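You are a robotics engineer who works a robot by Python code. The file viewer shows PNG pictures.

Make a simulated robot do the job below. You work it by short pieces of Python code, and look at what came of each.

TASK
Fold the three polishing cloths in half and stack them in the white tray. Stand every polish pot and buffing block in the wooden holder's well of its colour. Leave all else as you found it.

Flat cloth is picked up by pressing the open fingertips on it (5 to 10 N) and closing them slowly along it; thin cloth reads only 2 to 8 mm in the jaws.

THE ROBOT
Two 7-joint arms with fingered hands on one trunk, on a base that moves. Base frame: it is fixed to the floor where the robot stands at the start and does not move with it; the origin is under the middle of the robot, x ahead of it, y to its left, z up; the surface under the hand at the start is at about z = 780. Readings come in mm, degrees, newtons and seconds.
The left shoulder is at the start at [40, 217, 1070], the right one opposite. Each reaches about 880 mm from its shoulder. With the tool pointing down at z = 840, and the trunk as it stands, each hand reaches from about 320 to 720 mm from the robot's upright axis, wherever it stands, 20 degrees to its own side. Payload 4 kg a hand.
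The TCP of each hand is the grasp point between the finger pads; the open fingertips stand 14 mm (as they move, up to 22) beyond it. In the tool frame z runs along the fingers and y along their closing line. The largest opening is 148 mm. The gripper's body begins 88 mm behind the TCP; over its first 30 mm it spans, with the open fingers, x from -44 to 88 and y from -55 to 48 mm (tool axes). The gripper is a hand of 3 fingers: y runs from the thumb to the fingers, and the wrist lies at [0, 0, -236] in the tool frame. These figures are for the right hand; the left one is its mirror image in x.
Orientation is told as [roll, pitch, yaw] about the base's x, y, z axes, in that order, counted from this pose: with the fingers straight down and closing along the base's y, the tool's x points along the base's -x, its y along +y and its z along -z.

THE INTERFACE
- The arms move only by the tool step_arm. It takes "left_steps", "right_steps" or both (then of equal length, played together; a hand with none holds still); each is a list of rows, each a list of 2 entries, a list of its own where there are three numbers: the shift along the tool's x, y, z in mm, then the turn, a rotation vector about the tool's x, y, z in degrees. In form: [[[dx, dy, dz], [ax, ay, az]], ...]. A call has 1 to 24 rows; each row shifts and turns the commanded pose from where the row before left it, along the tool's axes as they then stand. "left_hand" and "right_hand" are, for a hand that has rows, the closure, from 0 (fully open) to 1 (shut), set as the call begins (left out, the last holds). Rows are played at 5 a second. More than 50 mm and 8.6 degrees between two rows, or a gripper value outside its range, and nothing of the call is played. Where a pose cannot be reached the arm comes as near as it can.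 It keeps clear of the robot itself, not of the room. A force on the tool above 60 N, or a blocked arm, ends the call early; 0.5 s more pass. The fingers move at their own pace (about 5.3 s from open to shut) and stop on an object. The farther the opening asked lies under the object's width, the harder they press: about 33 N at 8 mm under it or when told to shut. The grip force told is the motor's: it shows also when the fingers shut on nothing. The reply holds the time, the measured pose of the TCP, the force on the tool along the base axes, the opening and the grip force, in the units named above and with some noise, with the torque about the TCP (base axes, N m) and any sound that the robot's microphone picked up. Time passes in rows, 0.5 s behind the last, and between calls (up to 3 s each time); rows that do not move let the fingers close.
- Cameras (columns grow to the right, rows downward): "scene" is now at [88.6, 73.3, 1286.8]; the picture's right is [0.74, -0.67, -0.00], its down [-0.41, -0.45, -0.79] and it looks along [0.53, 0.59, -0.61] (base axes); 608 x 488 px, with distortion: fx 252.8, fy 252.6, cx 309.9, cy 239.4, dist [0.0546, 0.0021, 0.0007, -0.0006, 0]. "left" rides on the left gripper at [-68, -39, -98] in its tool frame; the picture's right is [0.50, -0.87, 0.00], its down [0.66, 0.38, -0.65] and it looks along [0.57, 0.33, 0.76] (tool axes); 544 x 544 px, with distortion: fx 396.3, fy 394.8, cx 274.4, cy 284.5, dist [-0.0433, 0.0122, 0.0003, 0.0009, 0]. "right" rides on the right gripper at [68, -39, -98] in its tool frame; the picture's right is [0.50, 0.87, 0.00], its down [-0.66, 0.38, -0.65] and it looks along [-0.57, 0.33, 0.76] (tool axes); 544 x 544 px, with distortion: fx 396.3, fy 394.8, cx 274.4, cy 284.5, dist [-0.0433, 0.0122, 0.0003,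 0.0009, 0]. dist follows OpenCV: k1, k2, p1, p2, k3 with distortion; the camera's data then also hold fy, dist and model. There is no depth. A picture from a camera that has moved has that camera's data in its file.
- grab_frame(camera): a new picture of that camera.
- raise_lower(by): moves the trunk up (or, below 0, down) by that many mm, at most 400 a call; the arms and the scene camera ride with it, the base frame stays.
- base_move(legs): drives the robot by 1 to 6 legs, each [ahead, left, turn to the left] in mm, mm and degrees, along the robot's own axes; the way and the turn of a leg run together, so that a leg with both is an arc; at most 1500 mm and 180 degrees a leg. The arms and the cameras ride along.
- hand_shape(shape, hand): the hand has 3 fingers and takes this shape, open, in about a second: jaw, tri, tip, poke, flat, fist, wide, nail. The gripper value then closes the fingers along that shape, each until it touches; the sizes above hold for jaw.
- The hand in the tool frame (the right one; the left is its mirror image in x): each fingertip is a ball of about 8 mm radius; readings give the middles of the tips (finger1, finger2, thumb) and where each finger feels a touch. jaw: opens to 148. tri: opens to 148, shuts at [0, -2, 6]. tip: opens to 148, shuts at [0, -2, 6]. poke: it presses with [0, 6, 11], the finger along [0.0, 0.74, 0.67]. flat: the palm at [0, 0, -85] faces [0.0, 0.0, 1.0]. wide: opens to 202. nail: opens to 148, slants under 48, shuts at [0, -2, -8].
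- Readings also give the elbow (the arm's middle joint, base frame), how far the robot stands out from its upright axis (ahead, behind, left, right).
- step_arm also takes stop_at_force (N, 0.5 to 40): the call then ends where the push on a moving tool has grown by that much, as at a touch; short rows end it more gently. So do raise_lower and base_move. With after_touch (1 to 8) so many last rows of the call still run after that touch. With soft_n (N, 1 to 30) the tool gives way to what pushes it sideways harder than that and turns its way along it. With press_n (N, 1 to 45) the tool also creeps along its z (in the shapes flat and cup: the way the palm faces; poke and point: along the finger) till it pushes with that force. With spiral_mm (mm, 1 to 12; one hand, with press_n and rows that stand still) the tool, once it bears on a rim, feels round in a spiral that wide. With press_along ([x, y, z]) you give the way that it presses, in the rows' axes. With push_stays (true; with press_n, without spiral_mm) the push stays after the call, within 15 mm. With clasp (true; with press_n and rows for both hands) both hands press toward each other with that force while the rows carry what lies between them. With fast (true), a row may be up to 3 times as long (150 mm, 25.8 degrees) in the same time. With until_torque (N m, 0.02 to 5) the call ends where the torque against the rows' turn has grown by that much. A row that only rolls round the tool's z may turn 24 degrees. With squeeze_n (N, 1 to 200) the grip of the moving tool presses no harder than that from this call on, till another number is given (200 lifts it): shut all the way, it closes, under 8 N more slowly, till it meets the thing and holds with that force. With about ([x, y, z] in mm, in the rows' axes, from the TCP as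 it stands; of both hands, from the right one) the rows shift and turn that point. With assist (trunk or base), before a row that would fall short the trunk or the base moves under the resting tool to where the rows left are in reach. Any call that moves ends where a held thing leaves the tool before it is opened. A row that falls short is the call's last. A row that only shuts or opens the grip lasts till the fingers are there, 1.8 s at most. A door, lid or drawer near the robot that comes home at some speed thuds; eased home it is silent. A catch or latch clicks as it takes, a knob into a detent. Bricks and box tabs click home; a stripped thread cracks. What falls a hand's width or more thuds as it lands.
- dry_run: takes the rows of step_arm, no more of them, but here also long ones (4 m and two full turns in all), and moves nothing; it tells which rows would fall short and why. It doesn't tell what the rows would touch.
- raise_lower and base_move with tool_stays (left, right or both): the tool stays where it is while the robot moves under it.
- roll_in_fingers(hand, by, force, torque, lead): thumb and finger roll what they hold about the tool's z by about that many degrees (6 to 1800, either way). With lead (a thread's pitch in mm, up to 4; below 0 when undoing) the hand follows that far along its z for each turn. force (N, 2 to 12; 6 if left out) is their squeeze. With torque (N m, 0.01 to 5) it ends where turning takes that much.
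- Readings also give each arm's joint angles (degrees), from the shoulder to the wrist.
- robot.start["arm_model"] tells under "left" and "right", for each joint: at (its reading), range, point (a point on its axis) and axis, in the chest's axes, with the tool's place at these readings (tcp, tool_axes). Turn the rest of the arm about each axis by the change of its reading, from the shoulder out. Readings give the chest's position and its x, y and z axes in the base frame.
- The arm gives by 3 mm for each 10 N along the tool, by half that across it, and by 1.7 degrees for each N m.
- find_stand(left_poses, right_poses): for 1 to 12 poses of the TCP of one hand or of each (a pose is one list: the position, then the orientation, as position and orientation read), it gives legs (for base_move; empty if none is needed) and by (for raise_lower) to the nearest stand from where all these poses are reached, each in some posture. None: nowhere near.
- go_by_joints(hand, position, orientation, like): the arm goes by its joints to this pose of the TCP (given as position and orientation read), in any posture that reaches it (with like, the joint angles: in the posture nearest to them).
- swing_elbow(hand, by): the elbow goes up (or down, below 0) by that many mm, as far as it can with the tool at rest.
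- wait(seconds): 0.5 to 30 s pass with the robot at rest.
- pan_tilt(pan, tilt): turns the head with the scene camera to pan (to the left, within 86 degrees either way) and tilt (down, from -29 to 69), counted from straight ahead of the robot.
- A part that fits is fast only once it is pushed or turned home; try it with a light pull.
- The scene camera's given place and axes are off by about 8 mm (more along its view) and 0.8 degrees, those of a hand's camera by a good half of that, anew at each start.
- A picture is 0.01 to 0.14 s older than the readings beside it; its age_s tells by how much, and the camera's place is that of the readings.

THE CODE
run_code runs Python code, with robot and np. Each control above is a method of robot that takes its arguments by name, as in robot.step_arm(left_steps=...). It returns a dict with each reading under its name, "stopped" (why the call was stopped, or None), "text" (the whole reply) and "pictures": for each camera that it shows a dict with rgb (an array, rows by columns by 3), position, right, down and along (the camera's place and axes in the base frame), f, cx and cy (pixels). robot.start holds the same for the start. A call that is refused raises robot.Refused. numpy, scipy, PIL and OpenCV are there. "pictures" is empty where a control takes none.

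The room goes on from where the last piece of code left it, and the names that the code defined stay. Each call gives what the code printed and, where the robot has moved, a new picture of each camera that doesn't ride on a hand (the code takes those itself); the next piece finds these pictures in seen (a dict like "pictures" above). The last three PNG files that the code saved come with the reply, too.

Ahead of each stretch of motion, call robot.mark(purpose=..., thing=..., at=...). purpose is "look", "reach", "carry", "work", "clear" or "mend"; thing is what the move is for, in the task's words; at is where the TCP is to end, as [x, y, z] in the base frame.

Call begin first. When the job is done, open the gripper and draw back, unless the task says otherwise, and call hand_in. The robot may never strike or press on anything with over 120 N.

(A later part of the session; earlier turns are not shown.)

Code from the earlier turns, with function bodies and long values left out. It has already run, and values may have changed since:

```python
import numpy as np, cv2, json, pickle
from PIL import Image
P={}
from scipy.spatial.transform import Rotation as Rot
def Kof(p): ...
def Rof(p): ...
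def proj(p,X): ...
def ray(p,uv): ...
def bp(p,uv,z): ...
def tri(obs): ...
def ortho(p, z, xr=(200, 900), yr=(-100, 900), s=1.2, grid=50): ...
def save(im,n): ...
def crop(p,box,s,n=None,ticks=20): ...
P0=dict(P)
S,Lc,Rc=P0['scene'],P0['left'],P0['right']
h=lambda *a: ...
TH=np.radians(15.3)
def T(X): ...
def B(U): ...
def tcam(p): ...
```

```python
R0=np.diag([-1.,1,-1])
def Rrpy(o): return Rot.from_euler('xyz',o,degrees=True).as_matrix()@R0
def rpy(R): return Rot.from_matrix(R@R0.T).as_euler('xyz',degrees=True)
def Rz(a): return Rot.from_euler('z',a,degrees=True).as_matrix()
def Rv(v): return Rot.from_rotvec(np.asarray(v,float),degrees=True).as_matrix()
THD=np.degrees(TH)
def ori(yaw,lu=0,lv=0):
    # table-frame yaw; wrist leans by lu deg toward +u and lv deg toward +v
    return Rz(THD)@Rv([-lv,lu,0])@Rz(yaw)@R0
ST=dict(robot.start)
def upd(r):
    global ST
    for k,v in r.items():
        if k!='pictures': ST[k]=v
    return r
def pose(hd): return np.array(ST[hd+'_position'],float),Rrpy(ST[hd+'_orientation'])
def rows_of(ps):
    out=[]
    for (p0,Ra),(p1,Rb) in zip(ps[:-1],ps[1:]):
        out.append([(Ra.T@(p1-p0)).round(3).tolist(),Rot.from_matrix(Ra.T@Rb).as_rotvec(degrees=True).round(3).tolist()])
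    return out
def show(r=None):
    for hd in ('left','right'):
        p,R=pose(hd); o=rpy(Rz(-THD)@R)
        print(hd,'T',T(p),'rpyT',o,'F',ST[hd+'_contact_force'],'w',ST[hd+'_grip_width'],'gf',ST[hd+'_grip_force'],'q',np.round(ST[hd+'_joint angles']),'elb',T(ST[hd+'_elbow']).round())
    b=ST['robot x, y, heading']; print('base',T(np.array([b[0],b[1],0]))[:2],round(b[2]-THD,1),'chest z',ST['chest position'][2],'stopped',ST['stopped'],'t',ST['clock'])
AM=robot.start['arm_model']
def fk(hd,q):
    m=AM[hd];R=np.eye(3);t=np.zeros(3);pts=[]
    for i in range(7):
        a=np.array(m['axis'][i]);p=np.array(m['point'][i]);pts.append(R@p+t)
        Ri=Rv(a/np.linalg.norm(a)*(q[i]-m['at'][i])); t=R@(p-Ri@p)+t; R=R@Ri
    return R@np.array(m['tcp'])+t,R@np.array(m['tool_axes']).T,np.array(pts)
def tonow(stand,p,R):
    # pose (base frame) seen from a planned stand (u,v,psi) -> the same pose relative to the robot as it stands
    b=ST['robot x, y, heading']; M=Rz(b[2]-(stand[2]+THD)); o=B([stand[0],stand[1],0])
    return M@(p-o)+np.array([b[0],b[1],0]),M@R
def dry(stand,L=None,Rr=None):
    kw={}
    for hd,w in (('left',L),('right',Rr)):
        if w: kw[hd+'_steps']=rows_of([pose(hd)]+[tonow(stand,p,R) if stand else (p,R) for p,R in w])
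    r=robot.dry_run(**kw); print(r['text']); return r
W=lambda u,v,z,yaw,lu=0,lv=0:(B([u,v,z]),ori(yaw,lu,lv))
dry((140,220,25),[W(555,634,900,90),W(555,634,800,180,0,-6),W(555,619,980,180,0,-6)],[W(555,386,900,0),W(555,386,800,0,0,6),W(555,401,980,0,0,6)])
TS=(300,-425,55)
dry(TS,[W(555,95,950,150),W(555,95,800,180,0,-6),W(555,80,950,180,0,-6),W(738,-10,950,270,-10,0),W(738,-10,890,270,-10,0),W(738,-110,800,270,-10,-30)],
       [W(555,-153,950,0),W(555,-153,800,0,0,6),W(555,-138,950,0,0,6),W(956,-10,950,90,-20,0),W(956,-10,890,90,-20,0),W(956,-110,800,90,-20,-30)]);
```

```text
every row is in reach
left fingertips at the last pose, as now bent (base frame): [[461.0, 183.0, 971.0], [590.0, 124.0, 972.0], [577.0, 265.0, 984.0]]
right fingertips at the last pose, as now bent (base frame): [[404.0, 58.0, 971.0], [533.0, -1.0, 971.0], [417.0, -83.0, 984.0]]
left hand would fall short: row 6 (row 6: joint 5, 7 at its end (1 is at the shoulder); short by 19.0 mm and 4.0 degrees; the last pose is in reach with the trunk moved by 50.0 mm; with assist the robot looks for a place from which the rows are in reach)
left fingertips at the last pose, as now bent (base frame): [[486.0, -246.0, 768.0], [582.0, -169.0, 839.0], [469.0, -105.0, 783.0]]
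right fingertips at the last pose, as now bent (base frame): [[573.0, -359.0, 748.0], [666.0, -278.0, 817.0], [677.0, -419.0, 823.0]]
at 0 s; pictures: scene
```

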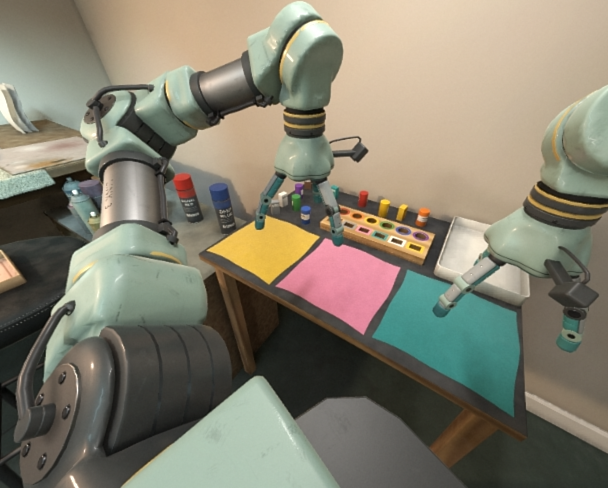

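```python
from scipy.optimize import least_squares
def ik(hd,p,R,q0,stand=None,cz=None):
    if stand is None:
        C=np.array(ST['chest position']);A=np.array(ST['chest axes']).T
    else:
        A=Rz(stand[2]+THD);C=B([stand[0],stand[1],cz or 1068.8])+A@np.array([4,0,0])
    pc=A.T@(p-C);Rc_=A.T@R; rg=np.array(AM[hd]['range']);q0=np.clip(np.array(q0,float),rg[:,0]+1,rg[:,1]-1)
    def f(q):
        a,b,_=fk(hd,q); return np.r_[a-pc,3*Rot.from_matrix(b@Rc_.T).as_rotvec(degrees=True),.02*(q-q0)]
    s=least_squares(f,q0,bounds=(rg[:,0],rg[:,1]))
    pts=fk(hd,s.x)[2]@A.T+C
    return s.x,np.linalg.norm(s.fun[:6]),T(pts)
def trace(hd,ws,stand=None,q=None,cz=None):
    q=q if q is not None else ST[hd+'_joint angles']
    for p,R in ws:
        q,e,pts=ik(hd,p,R,q,stand,cz); print(hd,T(p).round(),'q',q.round(),'err',round(e,1),'elb',pts[3].round(),'wr',pts[5].round())
    return q
YS=(140,220,25)
Ly=[W(555,634,900,60),W(555,634,800,60,0,-6),W(555,619,980,60,0,-6)];Ry=[W(555,386,900,0),W(555,386,800,0,0,6),W(555,401,980,0,0,6)]
dry(YS,Ly,Ry)
ql=trace('left',Ly,YS);qr=trace('right',Ry,YS)
Lt=[W(555,95,950,60),W(555,95,800,60,0,-6),W(555,80,950,60,0,-6),W(738,-10,950,150,-10,0),W(738,-10,890,150,-10,0),W(738,-110,800,150,-10,-30)]
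Rt=[W(555,-153,950,0),W(555,-153,800,0,0,6),W(555,-138,950,0,0,6),W(956,-10,950,90,-20,0),W(956,-10,890,90,-20,0),W(956,-110,800,90,-20,-30)]
dry(TS,Lt,Rt)
trace('left',Lt,TS,ql);trace('right',Rt,TS,qr);
```

```text
every row is in reach
left fingertips at the last pose, as now bent (base frame): [[577.0, 265.0, 984.0], [461.0, 183.0, 971.0], [590.0, 124.0, 972.0]]
right fingertips at the last pose, as now bent (base frame): [[404.0, 58.0, 971.0], [533.0, -1.0, 971.0], [417.0, -83.0, 984.0]]
left [555. 634. 900.] q [  97.   35.  -90.   86. -123.  116.  -42.] err 0.0 elb [ 294.  730. 1111.] wr [ 555.  634. 1136.]
left [555. 634. 800.] q [  87.   33.  -92.   89. -132.  108.  -33.] err 0.0 elb [ 302.  726. 1055.] wr [ 555.  609. 1034.]
left [555. 619. 980.] q [ 108.   30.  -93.   85. -124.  125.  -44.] err 0.0 elb [ 303.  708. 1172.] wr [ 555.  594. 1214.]
right [555. 386. 900.] q [ 105.   17.  -97.  102.  135. -101.   50.] err 0.0 elb [ 616.  114. 1157.] wr [ 555.  386. 1136.]
right [555. 386. 800.] q [  95.   13. -103.   98.  126. -100.   50.] err 0.0 elb [ 619.  145. 1092.] wr [ 555.  411. 1034.]
right [555. 401. 980.] q [ 115.   10.  -99.   89.  153. -113.   49.] err 0.0 elb [ 585.  148. 1219.] wr [ 555.  426. 1214.]
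every row is in reach
left fingertips at the last pose, as now bent (base frame): [[469.0, -105.0, 783.0], [486.0, -245.0, 768.0], [582.0, -169.0, 839.0]]
right fingertips at the last pose, as now bent (base frame): [[573.0, -359.0, 748.0], [666.0, -278.0, 817.0], [677.0, -419.0, 823.0]]
left [555.  95. 950.] q [ 103.   18.  -92.   72. -118.  118.  -70.] err 0.0 elb [ 280.   62. 1152.] wr [ 555.   95. 1186.]
left [555.  95. 800.] q [  88.   19.  -93.   81. -130.  104.  -56.] err 0.0 elb [ 277.   73. 1056.] wr [ 555.   70. 1034.]
left [555.  80. 950.] q [ 104.   18.  -92.   80. -123.  117.  -62.] err 0.0 elb [ 277.   62. 1156.] wr [ 555.   55. 1184.]
left [738. -10. 950.] q [  96.  -11.  -75.   45. -134.  115.   22.] err 0.0 elb [ 427.  -37. 1117.] wr [ 697.  -10. 1182.]
left [738. -10. 890.] q [  89.   -9.  -75.   50. -136.  111.   27.] err 0.0 elb [ 422.  -27. 1075.] wr [ 697.  -10. 1122.]
left [ 738. -110.  800.] q [  84.  -20.  -96.   72. -163.  116.   59.] err 0.0 elb [ 461.  -84. 1031.] wr [ 699. -227. 1001.]
right [ 555. -153.  950.] q [ 120.   22. -103.  119.  141.  -91.   83.] err 0.0 elb [ 766. -328. 1238.] wr [ 555. -153. 1186.]
right [ 555. -153.  800.] q [ 101.   17. -111.  117.  123.  -87.   86.] err 0.0 elb [ 772. -277. 1128.] wr [ 555. -128. 1034.]
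right [ 555. -138.  950.] q [ 118.   18. -104.  110.  149.  -98.   80.] err 0.0 elb [ 752. -305. 1232.] wr [ 555. -113. 1184.]
right [956. -10. 950.] q [ 102.   13. -105.   29.  121. -106.  -77.] err 0.1 elb [ 752. -259. 1139.] wr [ 875.  -10. 1171.]
right [956. -10. 890.] q [  98.   16. -106.   35.  117. -100.  -75.] err 0.0 elb [ 766. -267. 1111.] wr [ 876.  -10. 1111.]
right [ 956. -110.  800.] q [ 84.  57. -96.  95.  76. -62. -58.] err 0.0 elb [ 867. -500. 1042.] wr [ 879. -225.  991.]
at 0 s; pictures: scene
```

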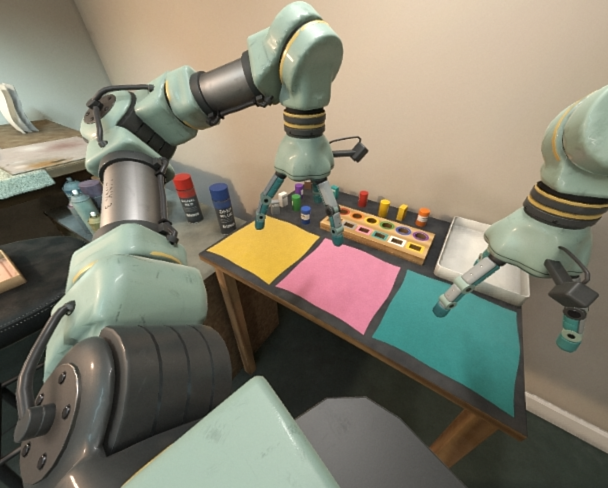

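```python
def stand_now():
    b=ST['robot x, y, heading']; t=T(np.array([b[0],b[1],0.])); return np.array([t[0],t[1],b[2]-THD])
def legs_to(stands):
    c=stand_now();L=[]
    for s in stands:
        s=np.array(s,float);th=s[2]-c[2];d=Rz(-c[2]-th/2)[:2,:2]@(s[:2]-c[:2])
        k=1 if abs(th)<1e-3 else np.radians(th/2)/np.sin(np.radians(th/2))
        L.append([round(float(d[0]*k),1),round(float(d[1]*k),1),round(float(th),1)]);c=s
    return L
PICS={}
def grab(c,name=None):
    r=robot.grab_frame(camera=c); p=r['pictures'][c]; p=dict(p); p['st']={k:v for k,v in ST.items() if k not in('text','arm_model')}
    if name: PICS[name]=p
    return p
def big(p,n,s=2): Image.fromarray(p['rgb']).resize((int(p['rgb'].shape[1]*s),int(p['rgb'].shape[0]*s)),Image.LANCZOS).save(n)
PICS.update({'S0':S,'L0':Lc,'R0':Rc})
robot.mark(purpose='reach',thing='yellow polishing cloth',at=B([555,510,800]).round().tolist())
L=legs_to([(90,240,25)]);print(L)
r=upd(robot.base_move(legs=L));print(r['text'])
r=upd(robot.pan_tilt(pan=-3,tilt=45))
show()
for c in ('scene','left','right'): big(grab(c,c[0].upper()+'1'),c+'.png')
```

```text
[[112.0, 233.9, 40.0]]
clock: 2.7
left_position: [54.7, 750.5, 1034.1]
left_orientation: [-0.3, 0.1, 39.5]
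left_contact_force: [0.1, -0.5, 0.5]
left_torque: [0.09, 0.0, -0.01]
left_grip_width: 147.8
left_grip_force: 0.1
left_shape: jaw
left_fingertips: [[-71.4, 40.6, 6.2], [71.1, 42.0, 5.5], [-0.6, -81.8, 6.1]]
left_joint angles: [135.0, 70.6, -102.5, 119.1, -115.3, 139.3, -91.7]
left_elbow: [-206.0, 774.0, 1170.0]
right_position: [326.4, 594.0, 984.1]
right_orientation: [-0.1, 0.1, 39.3]
right_contact_force: [0.4, -0.1, 0.4]
right_torque: [0.02, 0.08, 0.0]
right_grip_width: 147.8
right_grip_force: 0.1
right_shape: jaw
right_fingertips: [[70.5, 41.1, 5.5], [-71.0, 41.3, 6.4], [-0.1, -81.9, 6.2]]
right_joint angles: [110.8, 2.1, -90.1, 84.9, 147.6, -113.0, 30.3]
right_elbow: [450.0, 340.0, 1200.0]
trunk travel left (down, up): [-239.0, 266.0]
robot x, y, heading: [26.9, 253.7, 39.1]
stands out: [530.0, 280.0, 630.0, 280.0]
chest position: [29.0, 258.0, 1068.8]
chest axes: [[0.7738, 0.6334, -0.004], [-0.6334, 0.7738, -0.003], [0.0012, 0.0049, 1.0]]
head pan, tilt: [48.0, 37.4]
left T [ 251.4  708.3 1034.7] rpyT [-0.2  0.  24.1] F [-0.1, -0.1, -0.1] w 147.8 gf 0.0 q [ 135.   71. -102.  119. -115.  139.  -92.] elb [   7.  801. 1170.]
right T [472.  485.5 984.4] rpyT [ 0.   0.1 24. ] F [-0.1, -0.1, -0.1] w 147.8 gf 0.1 q [ 111.    2.  -90.   85.  148. -113.   30.] elb [ 524.  208. 1200.]
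base [ 93.  237.5] 23.8 chest z 1068.8 stopped None t 4.3
at 4 s; pictures: scene, scene.png, left.png, right.png
```

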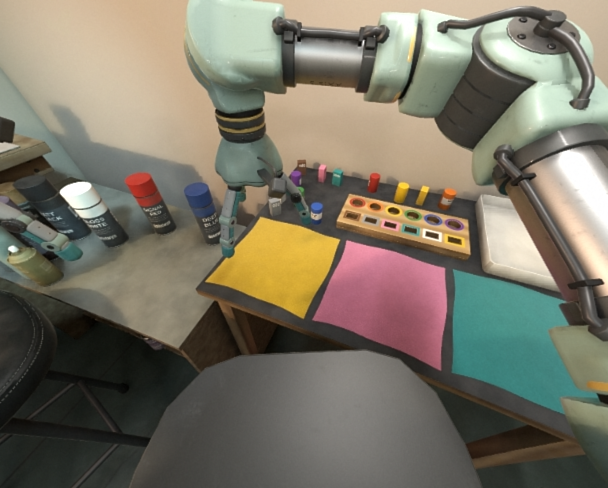

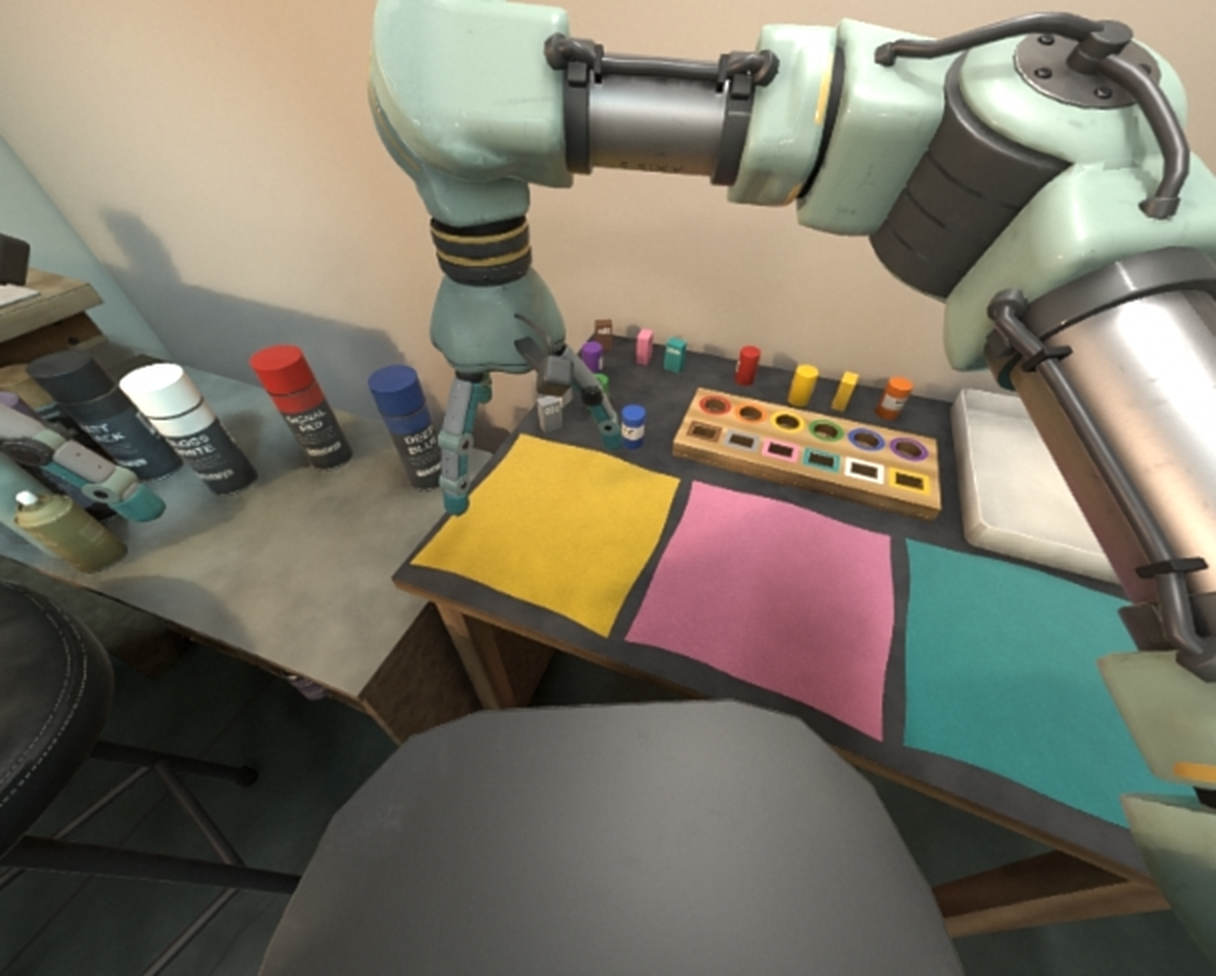

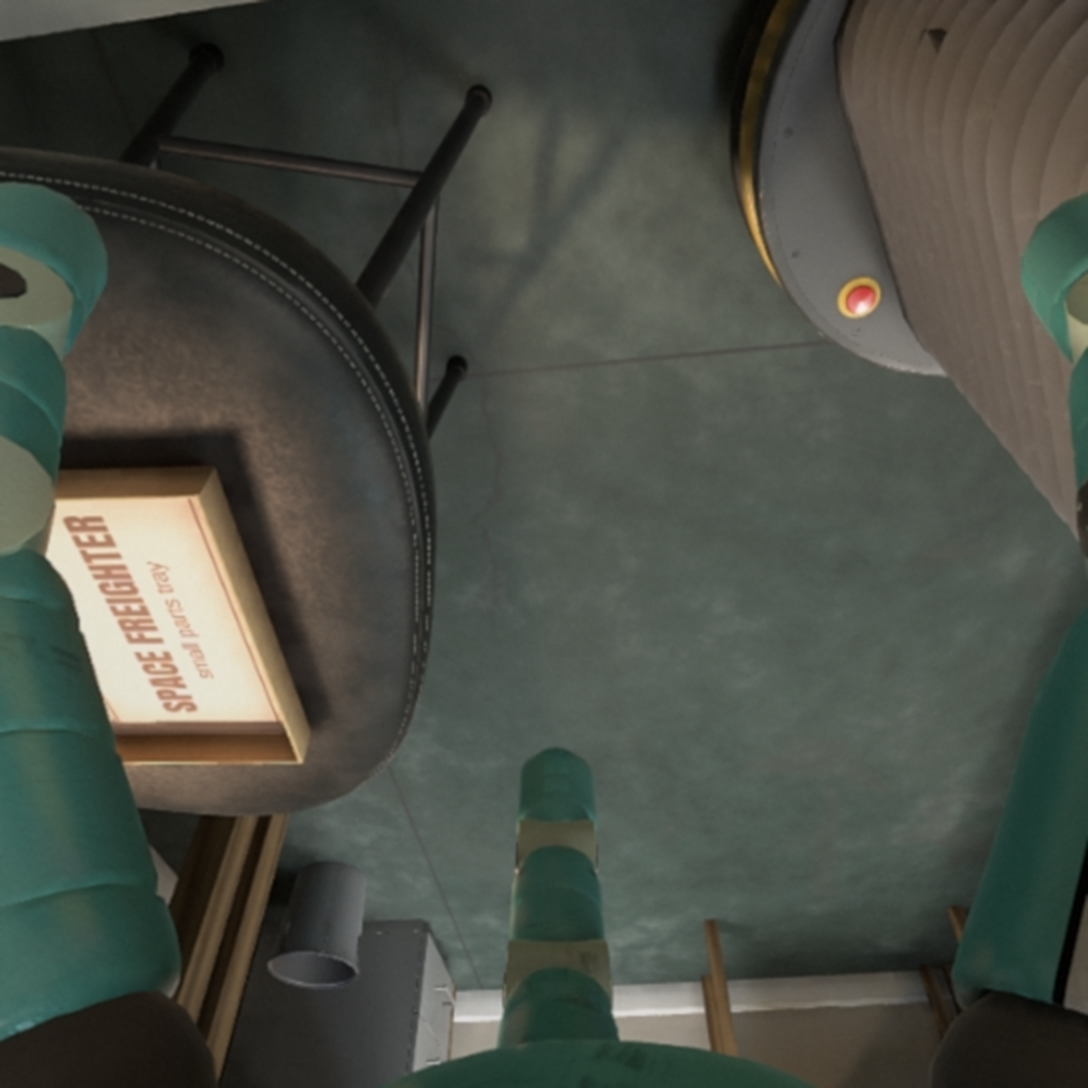

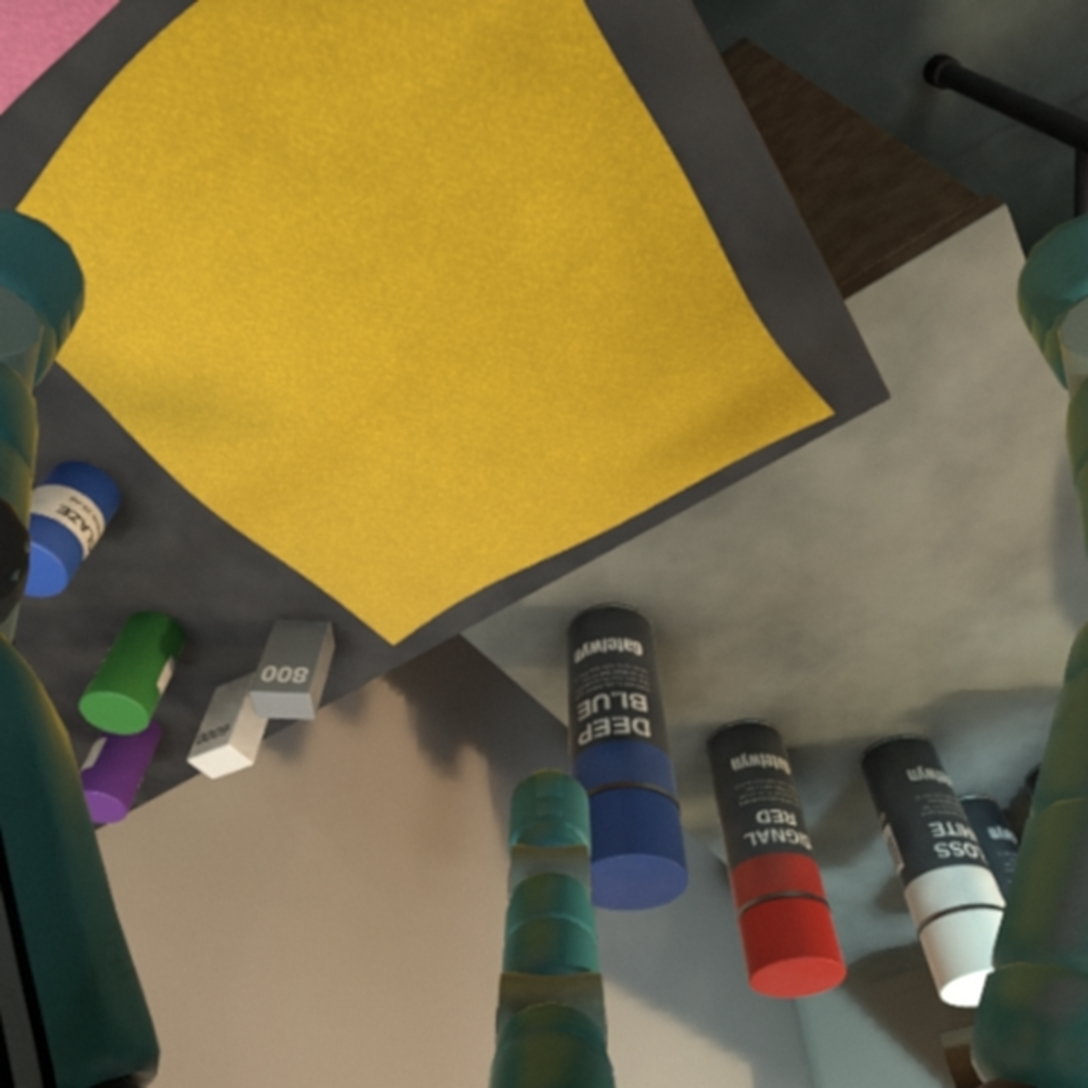

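```python
S1,R1,L1=PICS['S1'],PICS['R1'],PICS['L1']
save(ortho(tcam(S1),780,(380,1100),(-250,800)),'o1.png')
save(ortho(tcam(R1),780,(380,900),(300,800),s=2),'o2.png')
for n,obs in {'bluecan top':[(S1,h(394,377)),(R1,h(637,881)),(S,(218,186.5))],'redcan top':[(S1,h(277,357)),(R1,h(797,975)),(S,(181.5,176.5))],
   'yel nl':[(S1,h(411,564)),(R1,h(835,413)),(S,h(412,500)),(Lc,h(134,598))],'yel fl':[(S1,h(520,434)),(R1,h(396,645))]}.items():
    X,e=tri(obs);print(n,T(X),e)
print(T(bp(R1,[h(835,413),h(396,645),h(890,398)],780)),T(bp(Lc,[h(134,598),h(377,330),h(160,618)],780)),T(bp(S1,[h(411,564),h(520,434),h(681,480),h(608,637)],780)))
crop(S1,(255,145,485,265),5,'c1.png');
```

```text
bluecan top [610.6 749.1 894.5] [5.6, 6.9, 1.7]
redcan top [609.1 945.7 879.4] [4.2, 8.8, 4.7]
yel nl [427.1 621.  793.6] [3.5, 3.7, 5.6, 11.0]
yel fl [612.  575.3 858.8] [0.1, 0.1]
[[424.9 634.  780. ]
 [677.9 628.6 780. ]
 [402.7 641.  780. ]] [[425.5 620.  780. ]
 [423.  376.  780. ]
 [405.9 624.6 780. ]] [[437.1 633.8 780. ]
 [690.4 631.2 780. ]
 [684.2 377.6 780. ]
 [433.7 384.3 780. ]]
at 4 s; pictures: o1.png, o2.png, c1.png
```

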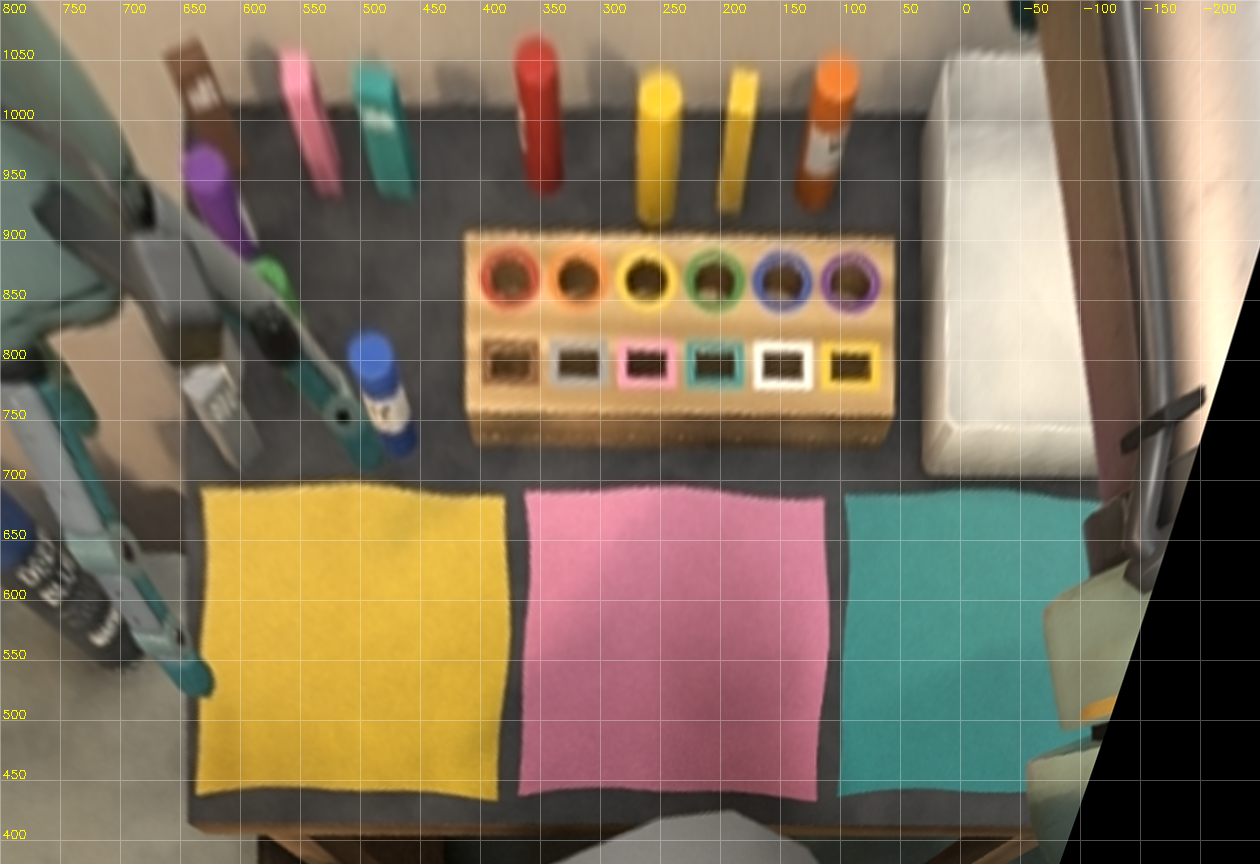

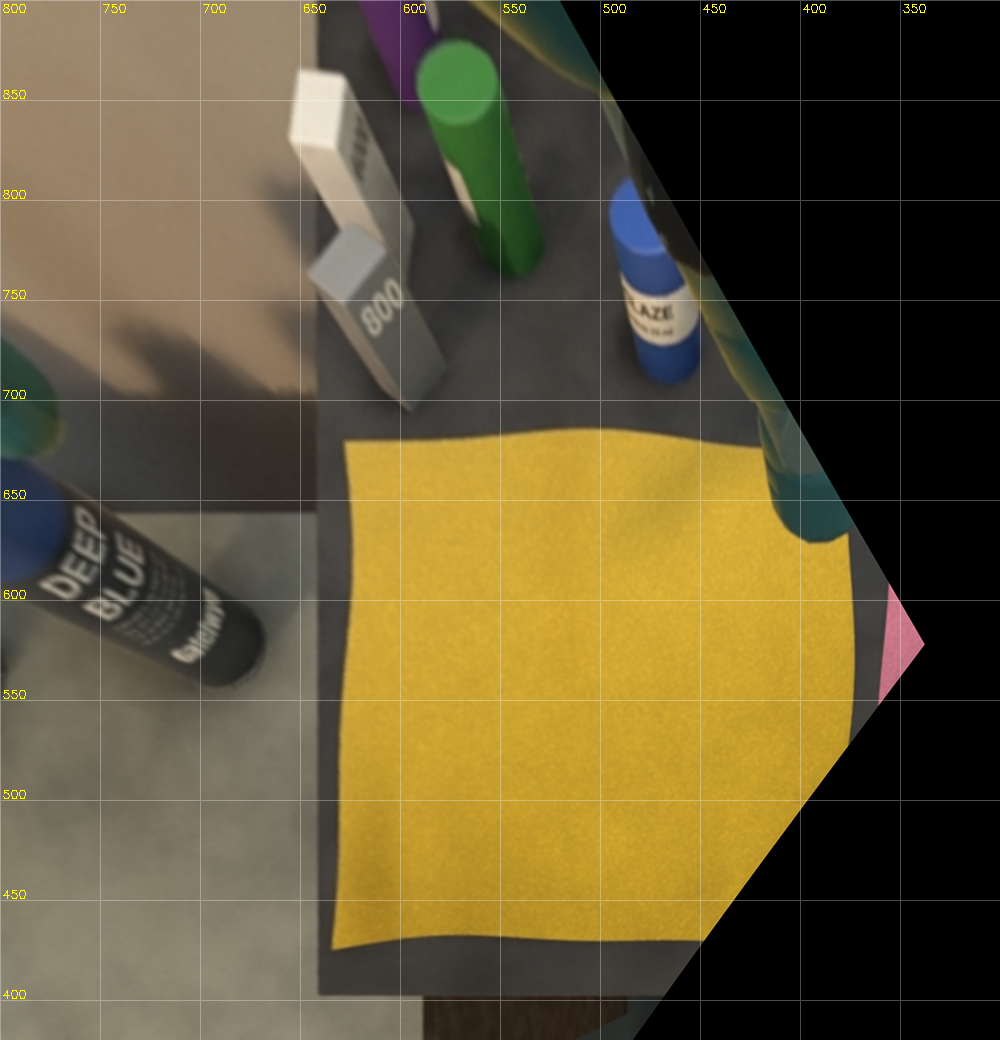

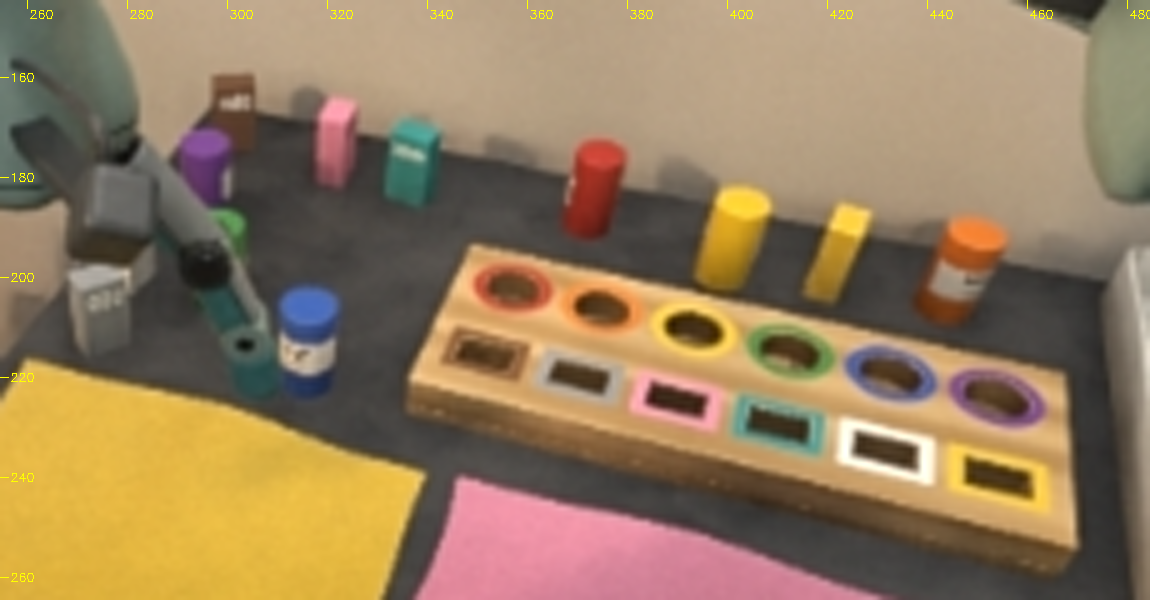

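```python
from scipy.interpolate import PchipInterpolator
from scipy.spatial.transform import Slerp
def plan(wps,v=38,w=7,n=None,ease=True,start=None):
    # wps: {hand:[(p,R),...]}; returns {hand:[poses]} sampled per row along one smooth path
    Wp={hd:[(start or {}).get(hd) or pose(hd)]+list(x) for hd,x in wps.items()}
    m=len(next(iter(Wp.values())))
    seg=np.array([max(max(np.linalg.norm(x[i+1][0]-x[i][0])/v,np.degrees(Rot.from_matrix(x[i][1].T@x[i+1][1]).magnitude())/w) for x in Wp.values()) for i in range(m-1)])
    seg=np.maximum(seg,.05);ts=np.r_[0,np.cumsum(seg)]
    N=n or max(1,int(np.ceil(ts[-1]+(1.2 if ease and ts[-1]>1 else 0))))
    while True:
        wt=np.ones(N)
        if ease and N>=4: wt[0]=.6;wt[-1]=.4;wt[-2]=.8
        tt=np.r_[0,np.cumsum(wt)]/wt.sum()*ts[-1];tt[-1]=ts[-1]
        out={}
        for hd,x in Wp.items():
            ps=PchipInterpolator(ts,T(np.array([a for a,_ in x])))(tt);Rs=Slerp(ts,Rot.from_matrix([b for _,b in x]))(tt).as_matrix()
            out[hd]=list(zip(B(ps),Rs))
        ok=all(np.linalg.norm(r[0])<49.5 and np.linalg.norm(r[1])<8.5 for x in out.values() for r in rows_of(x))
        if ok: return out
        N+=1
def go(wps,grip=None,v=38,w=7,n=None,ease=True,test=False,hold=0,**kw):
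    pl=plan(wps,v,w,n,ease);rows={hd:rows_of(x)+[[[0,0,0],[0,0,0]]]*hold for hd,x in pl.items()}
    N=len(next(iter(rows.values())))
    if test:
        r=robot.dry_run(**{hd+'_steps':x[:24] for hd,x in rows.items()});print(N,'rows:',r['text'].split('\n')[0:2] if 'every row' not in r['text'] else 'ok');return r
    for i in range(0,N,24):
        a={hd+'_steps':x[i:i+24] for hd,x in rows.items()}
        for hd,g in (grip or {}).items(): a[hd+'_hand']=g
        r=upd(robot.step_arm(**a,**kw))
        if r['stopped']: print('STOPPED',r['stopped']);break
    ex=[l for l in r['text'].split('\n') if not l.startswith(('clock','left_','right_','trunk t','robot x','stands','chest','head'))]
    if ex: print(ex)
    return r
def tips(hd):
    p,R=pose(hd);return T(p+np.array(ST[hd+'_fingertips'])@R.T)
wp={'left':[W(450,630,990,50,0,-4),W(554,622,900,60,0,-6)],'right':[W(520,410,950,8,0,4),W(554,378,900,0,0,6)]}
go(wp,test=True)
robot.mark(purpose='reach',thing='yellow polishing cloth',at=B([554,378,795]).round().tolist())
r=go(wp,grip={'left':.58,'right':.58});show()
print(ST['left_fingertips'],ST['right_fingertips'])
for c in ('scene','left','right'): big(grab(c,c[0].upper()+'2'),c+'.png')
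```

```text
11 rows: ok
["left joints allow a turn about the tool's z of: [140.0, -230.0]", "right joints allow a turn about the tool's z of: [170.0, -250.0]"]
left T [553.6 622.  901. ] rpyT [ 2.9 -4.9 59.8] F [-0.7, -0.2, 0.5] w 62.4 gf 0.0 q [ 101.   26.  -96.   81. -123.  114.  -38.] elb [ 294.  710. 1132.]
right T [552.9 377.5 901.3] rpyT [-6.1 -0.1 -0.1] F [-0.1, 0.3, -0.6] w 62.7 gf 0.0 q [ 107.   17. -102.   95.  140. -107.   44.] elb [ 564.  122. 1169.]
base [ 93.  237.5] 23.8 chest z 1068.8 stopped None t 7.7
[[-33.7, 19.9, 5.8], [33.4, 20.2, 5.5], [0.2, -39.2, 6.0]] [[34.3, 18.9, 6.9], [-33.5, 20.0, 6.3], [-0.3, -38.5, 6.2]]
at 8 s; pictures: scene, scene.png, left.png, right.png
```

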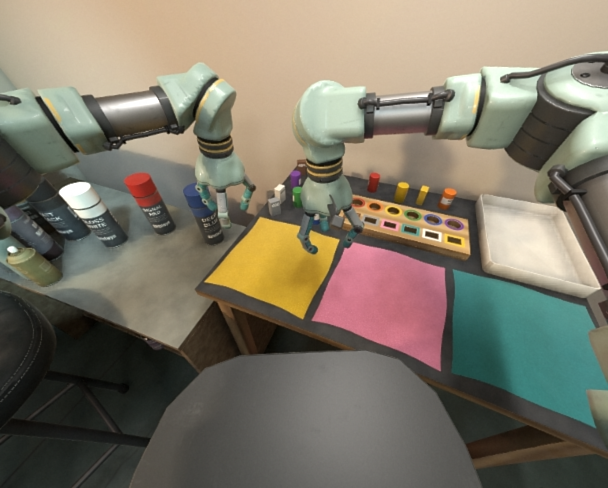

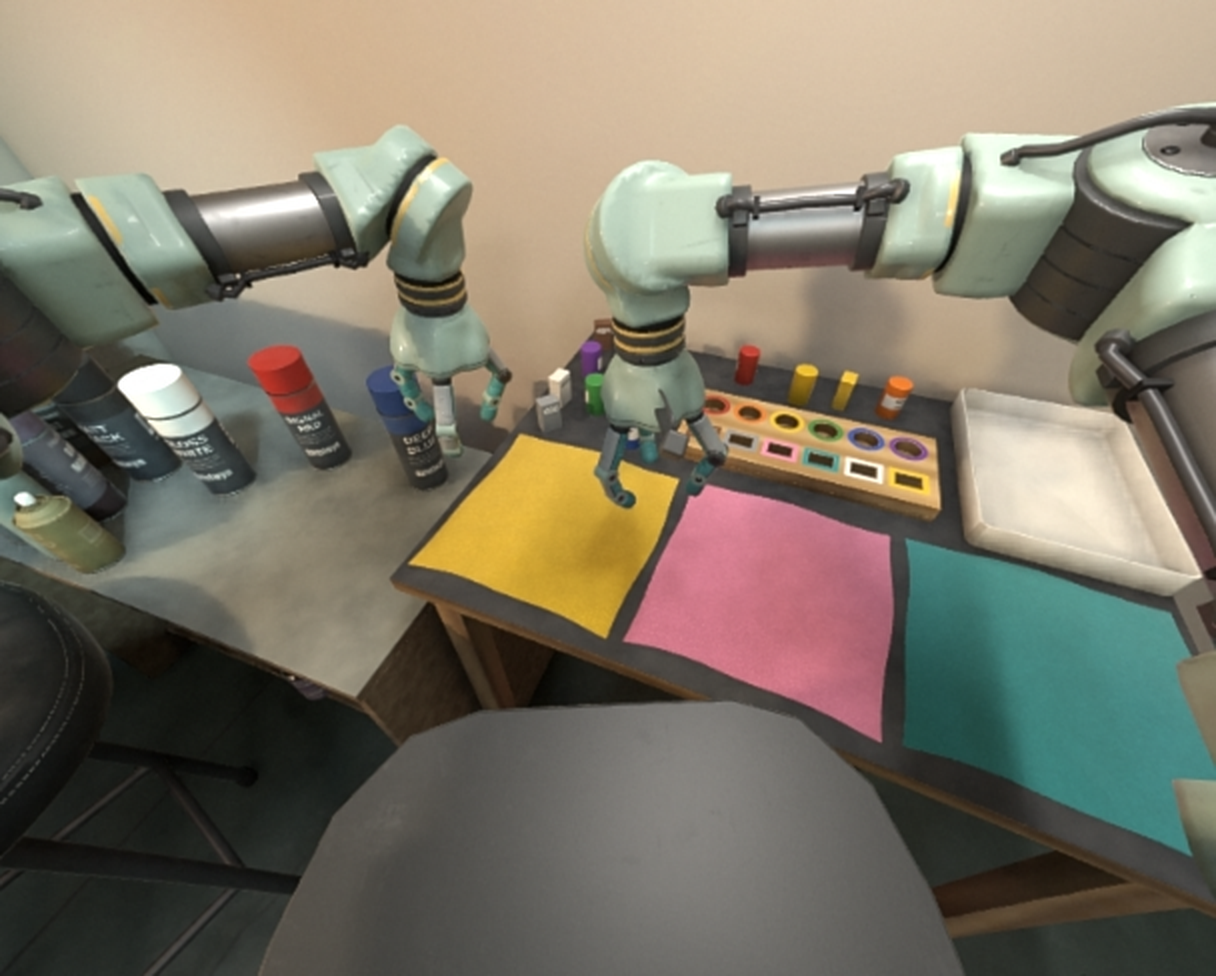

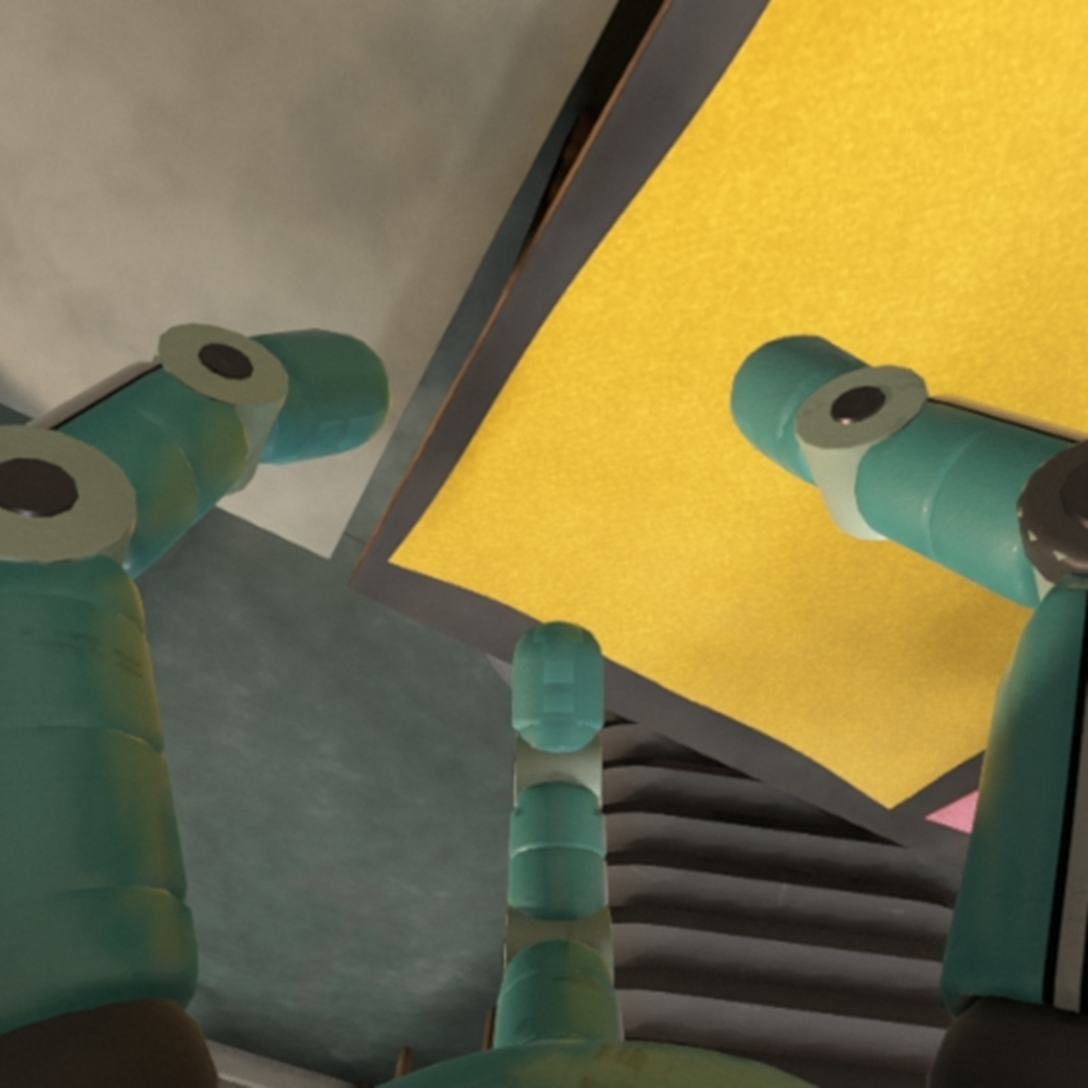

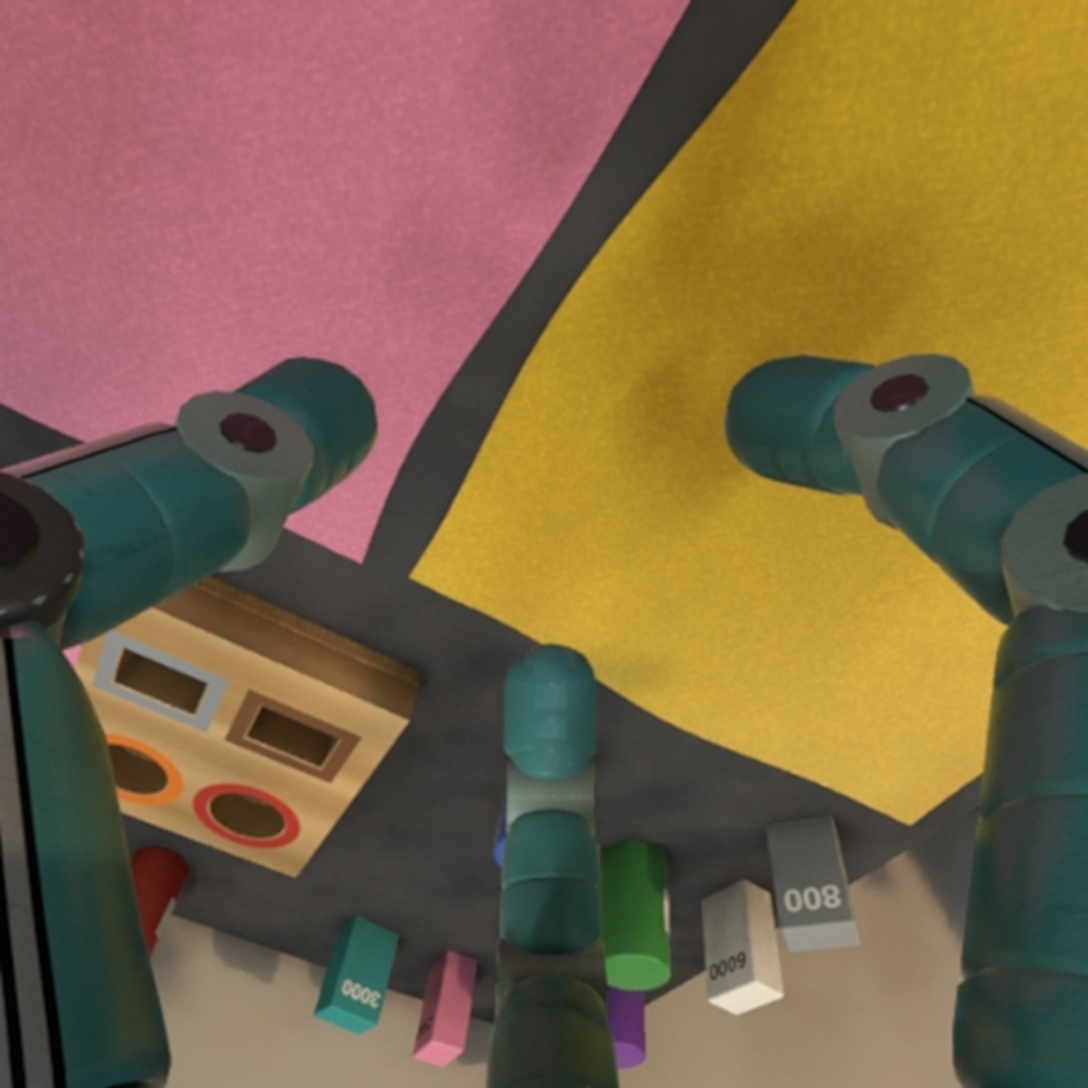

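```python
def subpix(p,uv,win=4):
    g=p['rgb'].astype(np.float32).max(2)
    c=np.array([[uv]],np.float32)
    cv2.cornerSubPix(g,c,(win,win),(-1,-1),(3,40,.001));c=c[0,0]
    return c.astype(float) if np.linalg.norm(c-uv)<1.5 else np.array(uv,float)
raw={'S0':dict(tnr=(1029,833),tnl=(745,675),tfl=(814,539),tfr=(1034,624),pnl=(551,571),pnr=(727,667),pfr=(800,534),pfl=(650,478),ynr=(539,569),ynl=(412,500),yfr=(638,473)),
'S2':dict(ynl=(411,564),yfl=(520,434),yfr=(681,480),ynr=(608,637),pnl=(625,639),pfr=(891,536),pnr=(882,741),tnl=(904,745),tfl=(907,540),tfr=(1171,614)),
'R0':dict(tnr=(249,20),tnl=(939,235),tfl=(682,672),tfr=(226,586),pnr=(987,236),pfr=(712,674)),
'R1':dict(ynl=(835,413),yfl=(396,645)),'R2':dict(yfr=(409,576),yfl=(912,826),pfl=(362,564)),
'L0':dict(pnl=(392,298),ynr=(377,330),ynl=(134,598)),'L2':dict(ynl=(388,561),ynr=(890,809),pnl=(925,819))}
OBS=[(k,n,h(*uv),.6) for k,d in raw.items() for n,uv in d.items()]
STAND={'S0':0,'R0':0,'L0':0}
def camfix(p,c,sd=None):
    # c: 3 shift (camera axes, mm) + 3 turn (camera axes, deg)
    R=Rof(p).T;u,_,vt=np.linalg.svd(R);R=u@vt
    q=dict(p);pos=p['position']+R@c[:3];R=R@Rv(c[3:])
    if sd is not None:
        o=np.array(list(p['st']['robot x, y, heading'][:2])+[0]);M=Rz(sd[2]);pos=M@(pos-o)+o+np.r_[sd[:2],0];R=M@R
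    q.update(position=pos,right=R[:,0],down=R[:,1],along=R[:,2]);return q
CAL={k:np.zeros(6) for k in 'SLR'}
def ba(OBS,planar,sdsig=(1,1,.1),extra=None,z0=781,zs=3,verbose=True):
    names=sorted({o[1] for o in OBS});ix={n:i for i,n in enumerate(names)}
    X0=[]
    for n in names:
        ob=[(PICS[k],uv) for k,m,uv,s in OBS if m==n]
        X0.append(np.mean([bp(p,uv,z0) for p,uv in ob],0) if planar(n) or len(ob)<2 else tri(ob)[0])
    sts=sorted({STAND.get(o[0],1) for o in OBS});si={s:i for i,s in enumerate(sts)}
    def un(x): return {k:x[6*i:6*i+6] for i,k in enumerate('SLR')},x[18],x[19:19+3*len(sts)].reshape(-1,3),x[19+3*len(sts):].reshape(-1,3)
    keys=sorted({o[0] for o in OBS})
    def f(x):
        C,z,sd,X=un(x);r=[]
        for k in keys:
            s=STAND.get(k,1);q=camfix(PICS[k],C[k[0]],sd[si[s]] if 'st' in PICS[k] else None)
            oo=[o for o in OBS if o[0]==k]
            r+=list(((proj(q,X[[ix[o[1]] for o in oo]])-np.array([o[2] for o in oo]))/np.array([o[3] for o in oo])[:,None]).ravel())
        r+=list(C['S']/[5,5,7,.5,.5,.5])+list(C['L']/[3,3,4,.3,.3,.3])+list(C['R']/[3,3,4,.3,.3,.3])+[(z-z0)/zs]+list((sd/sdsig).ravel())
        r+=[(X[ix[n]][2]-z)/.4 for n in names if planar(n)]
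        if extra: r+=list(extra(C,z,{n:X[ix[n]] for n in names}))
        return np.array(r)
    s=least_squares(f,np.r_[np.zeros(18),z0,np.zeros(3*len(sts)),np.ravel(X0)],loss='soft_l1',f_scale=2)
    C,z,sd,X=un(s.x);sg=np.sqrt(np.diag(np.linalg.inv(s.jac.T@s.jac)))
    if verbose:
        print('rms',np.sqrt(np.mean(s.fun[:2*len(OBS)]**2)).round(2),'max',np.abs(s.fun[:2*len(OBS)]).max().round(1),'z',round(z,1),'sd',sd.round(2).tolist())
        for i,k in enumerate('SLR'): print(k,C[k].round(2).tolist(),'+-',sg[6*i:6*i+6].round(2).tolist())
    return C,z,{n:X[ix[n]] for n in names},s,sd
C,z,X,s,sd=ba(OBS,lambda n:True)
for n in X: print(n,T(X[n]))
# fingertip check
for k,hd in (('L2','left'),('R2','right')):
    p=PICS[k];st=p['st'];tp=np.array(st[hd+'_position'])+np.array(st[hd+'_fingertips'])@Rrpy(st[hd+'_orientation']).T
    print(k,(proj(p,tp)*2+.5).ravel(),(proj(camfix(p,C[k[0]]),tp)*2+.5).ravel())
```

```text
rms 0.52 max 2.0 z 780.4 sd [[-0.0, -0.0, 0.0], [-0.07, 0.01, 0.09]]
S [-8.35, 4.55, -9.76, -0.34, 0.51, -0.39] +- [2.47, 2.82, 1.85, 0.23, 0.18, 0.12]
L [-0.61, 3.32, -0.65, -0.24, -0.27, -0.25] +- [1.65, 2.0, 2.3, 0.25, 0.18, 0.19]
R [-1.33, -1.58, -0.23, 0.09, 0.02, -0.02] +- [1.67, 1.8, 1.62, 0.21, 0.2, 0.14]
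pfl [678.1 359.6 780.4]
pfr [675.5 108.3 780.4]
pnl [426.5 364.7 780.5]
pnr [422.5 114.9 780.4]
tfl [677.5  90.6 780.5]
tfr [ 675.6 -159.2  780.4]
tnl [426.8  96.8 780.4]
tnr [ 423.2 -152.8  780.5]
yfl [675.8 626.4 780.4]
yfr [673.3 376.5 780.5]
ynl [424.2 631.3 780.4]
ynr [422.1 382.1 780.4]
L2 [318.9 416.9 544.4 678.6 777.6 415. ] [329.  391.5 550.9 658.  785.4 391.2]
R2 [761.7 408.9 543.  676.8 313.8 419.2] [770.  421.  549.6 685.8 322.9 431. ]
at 8 s; pictures: none, as the robot has not moved
```

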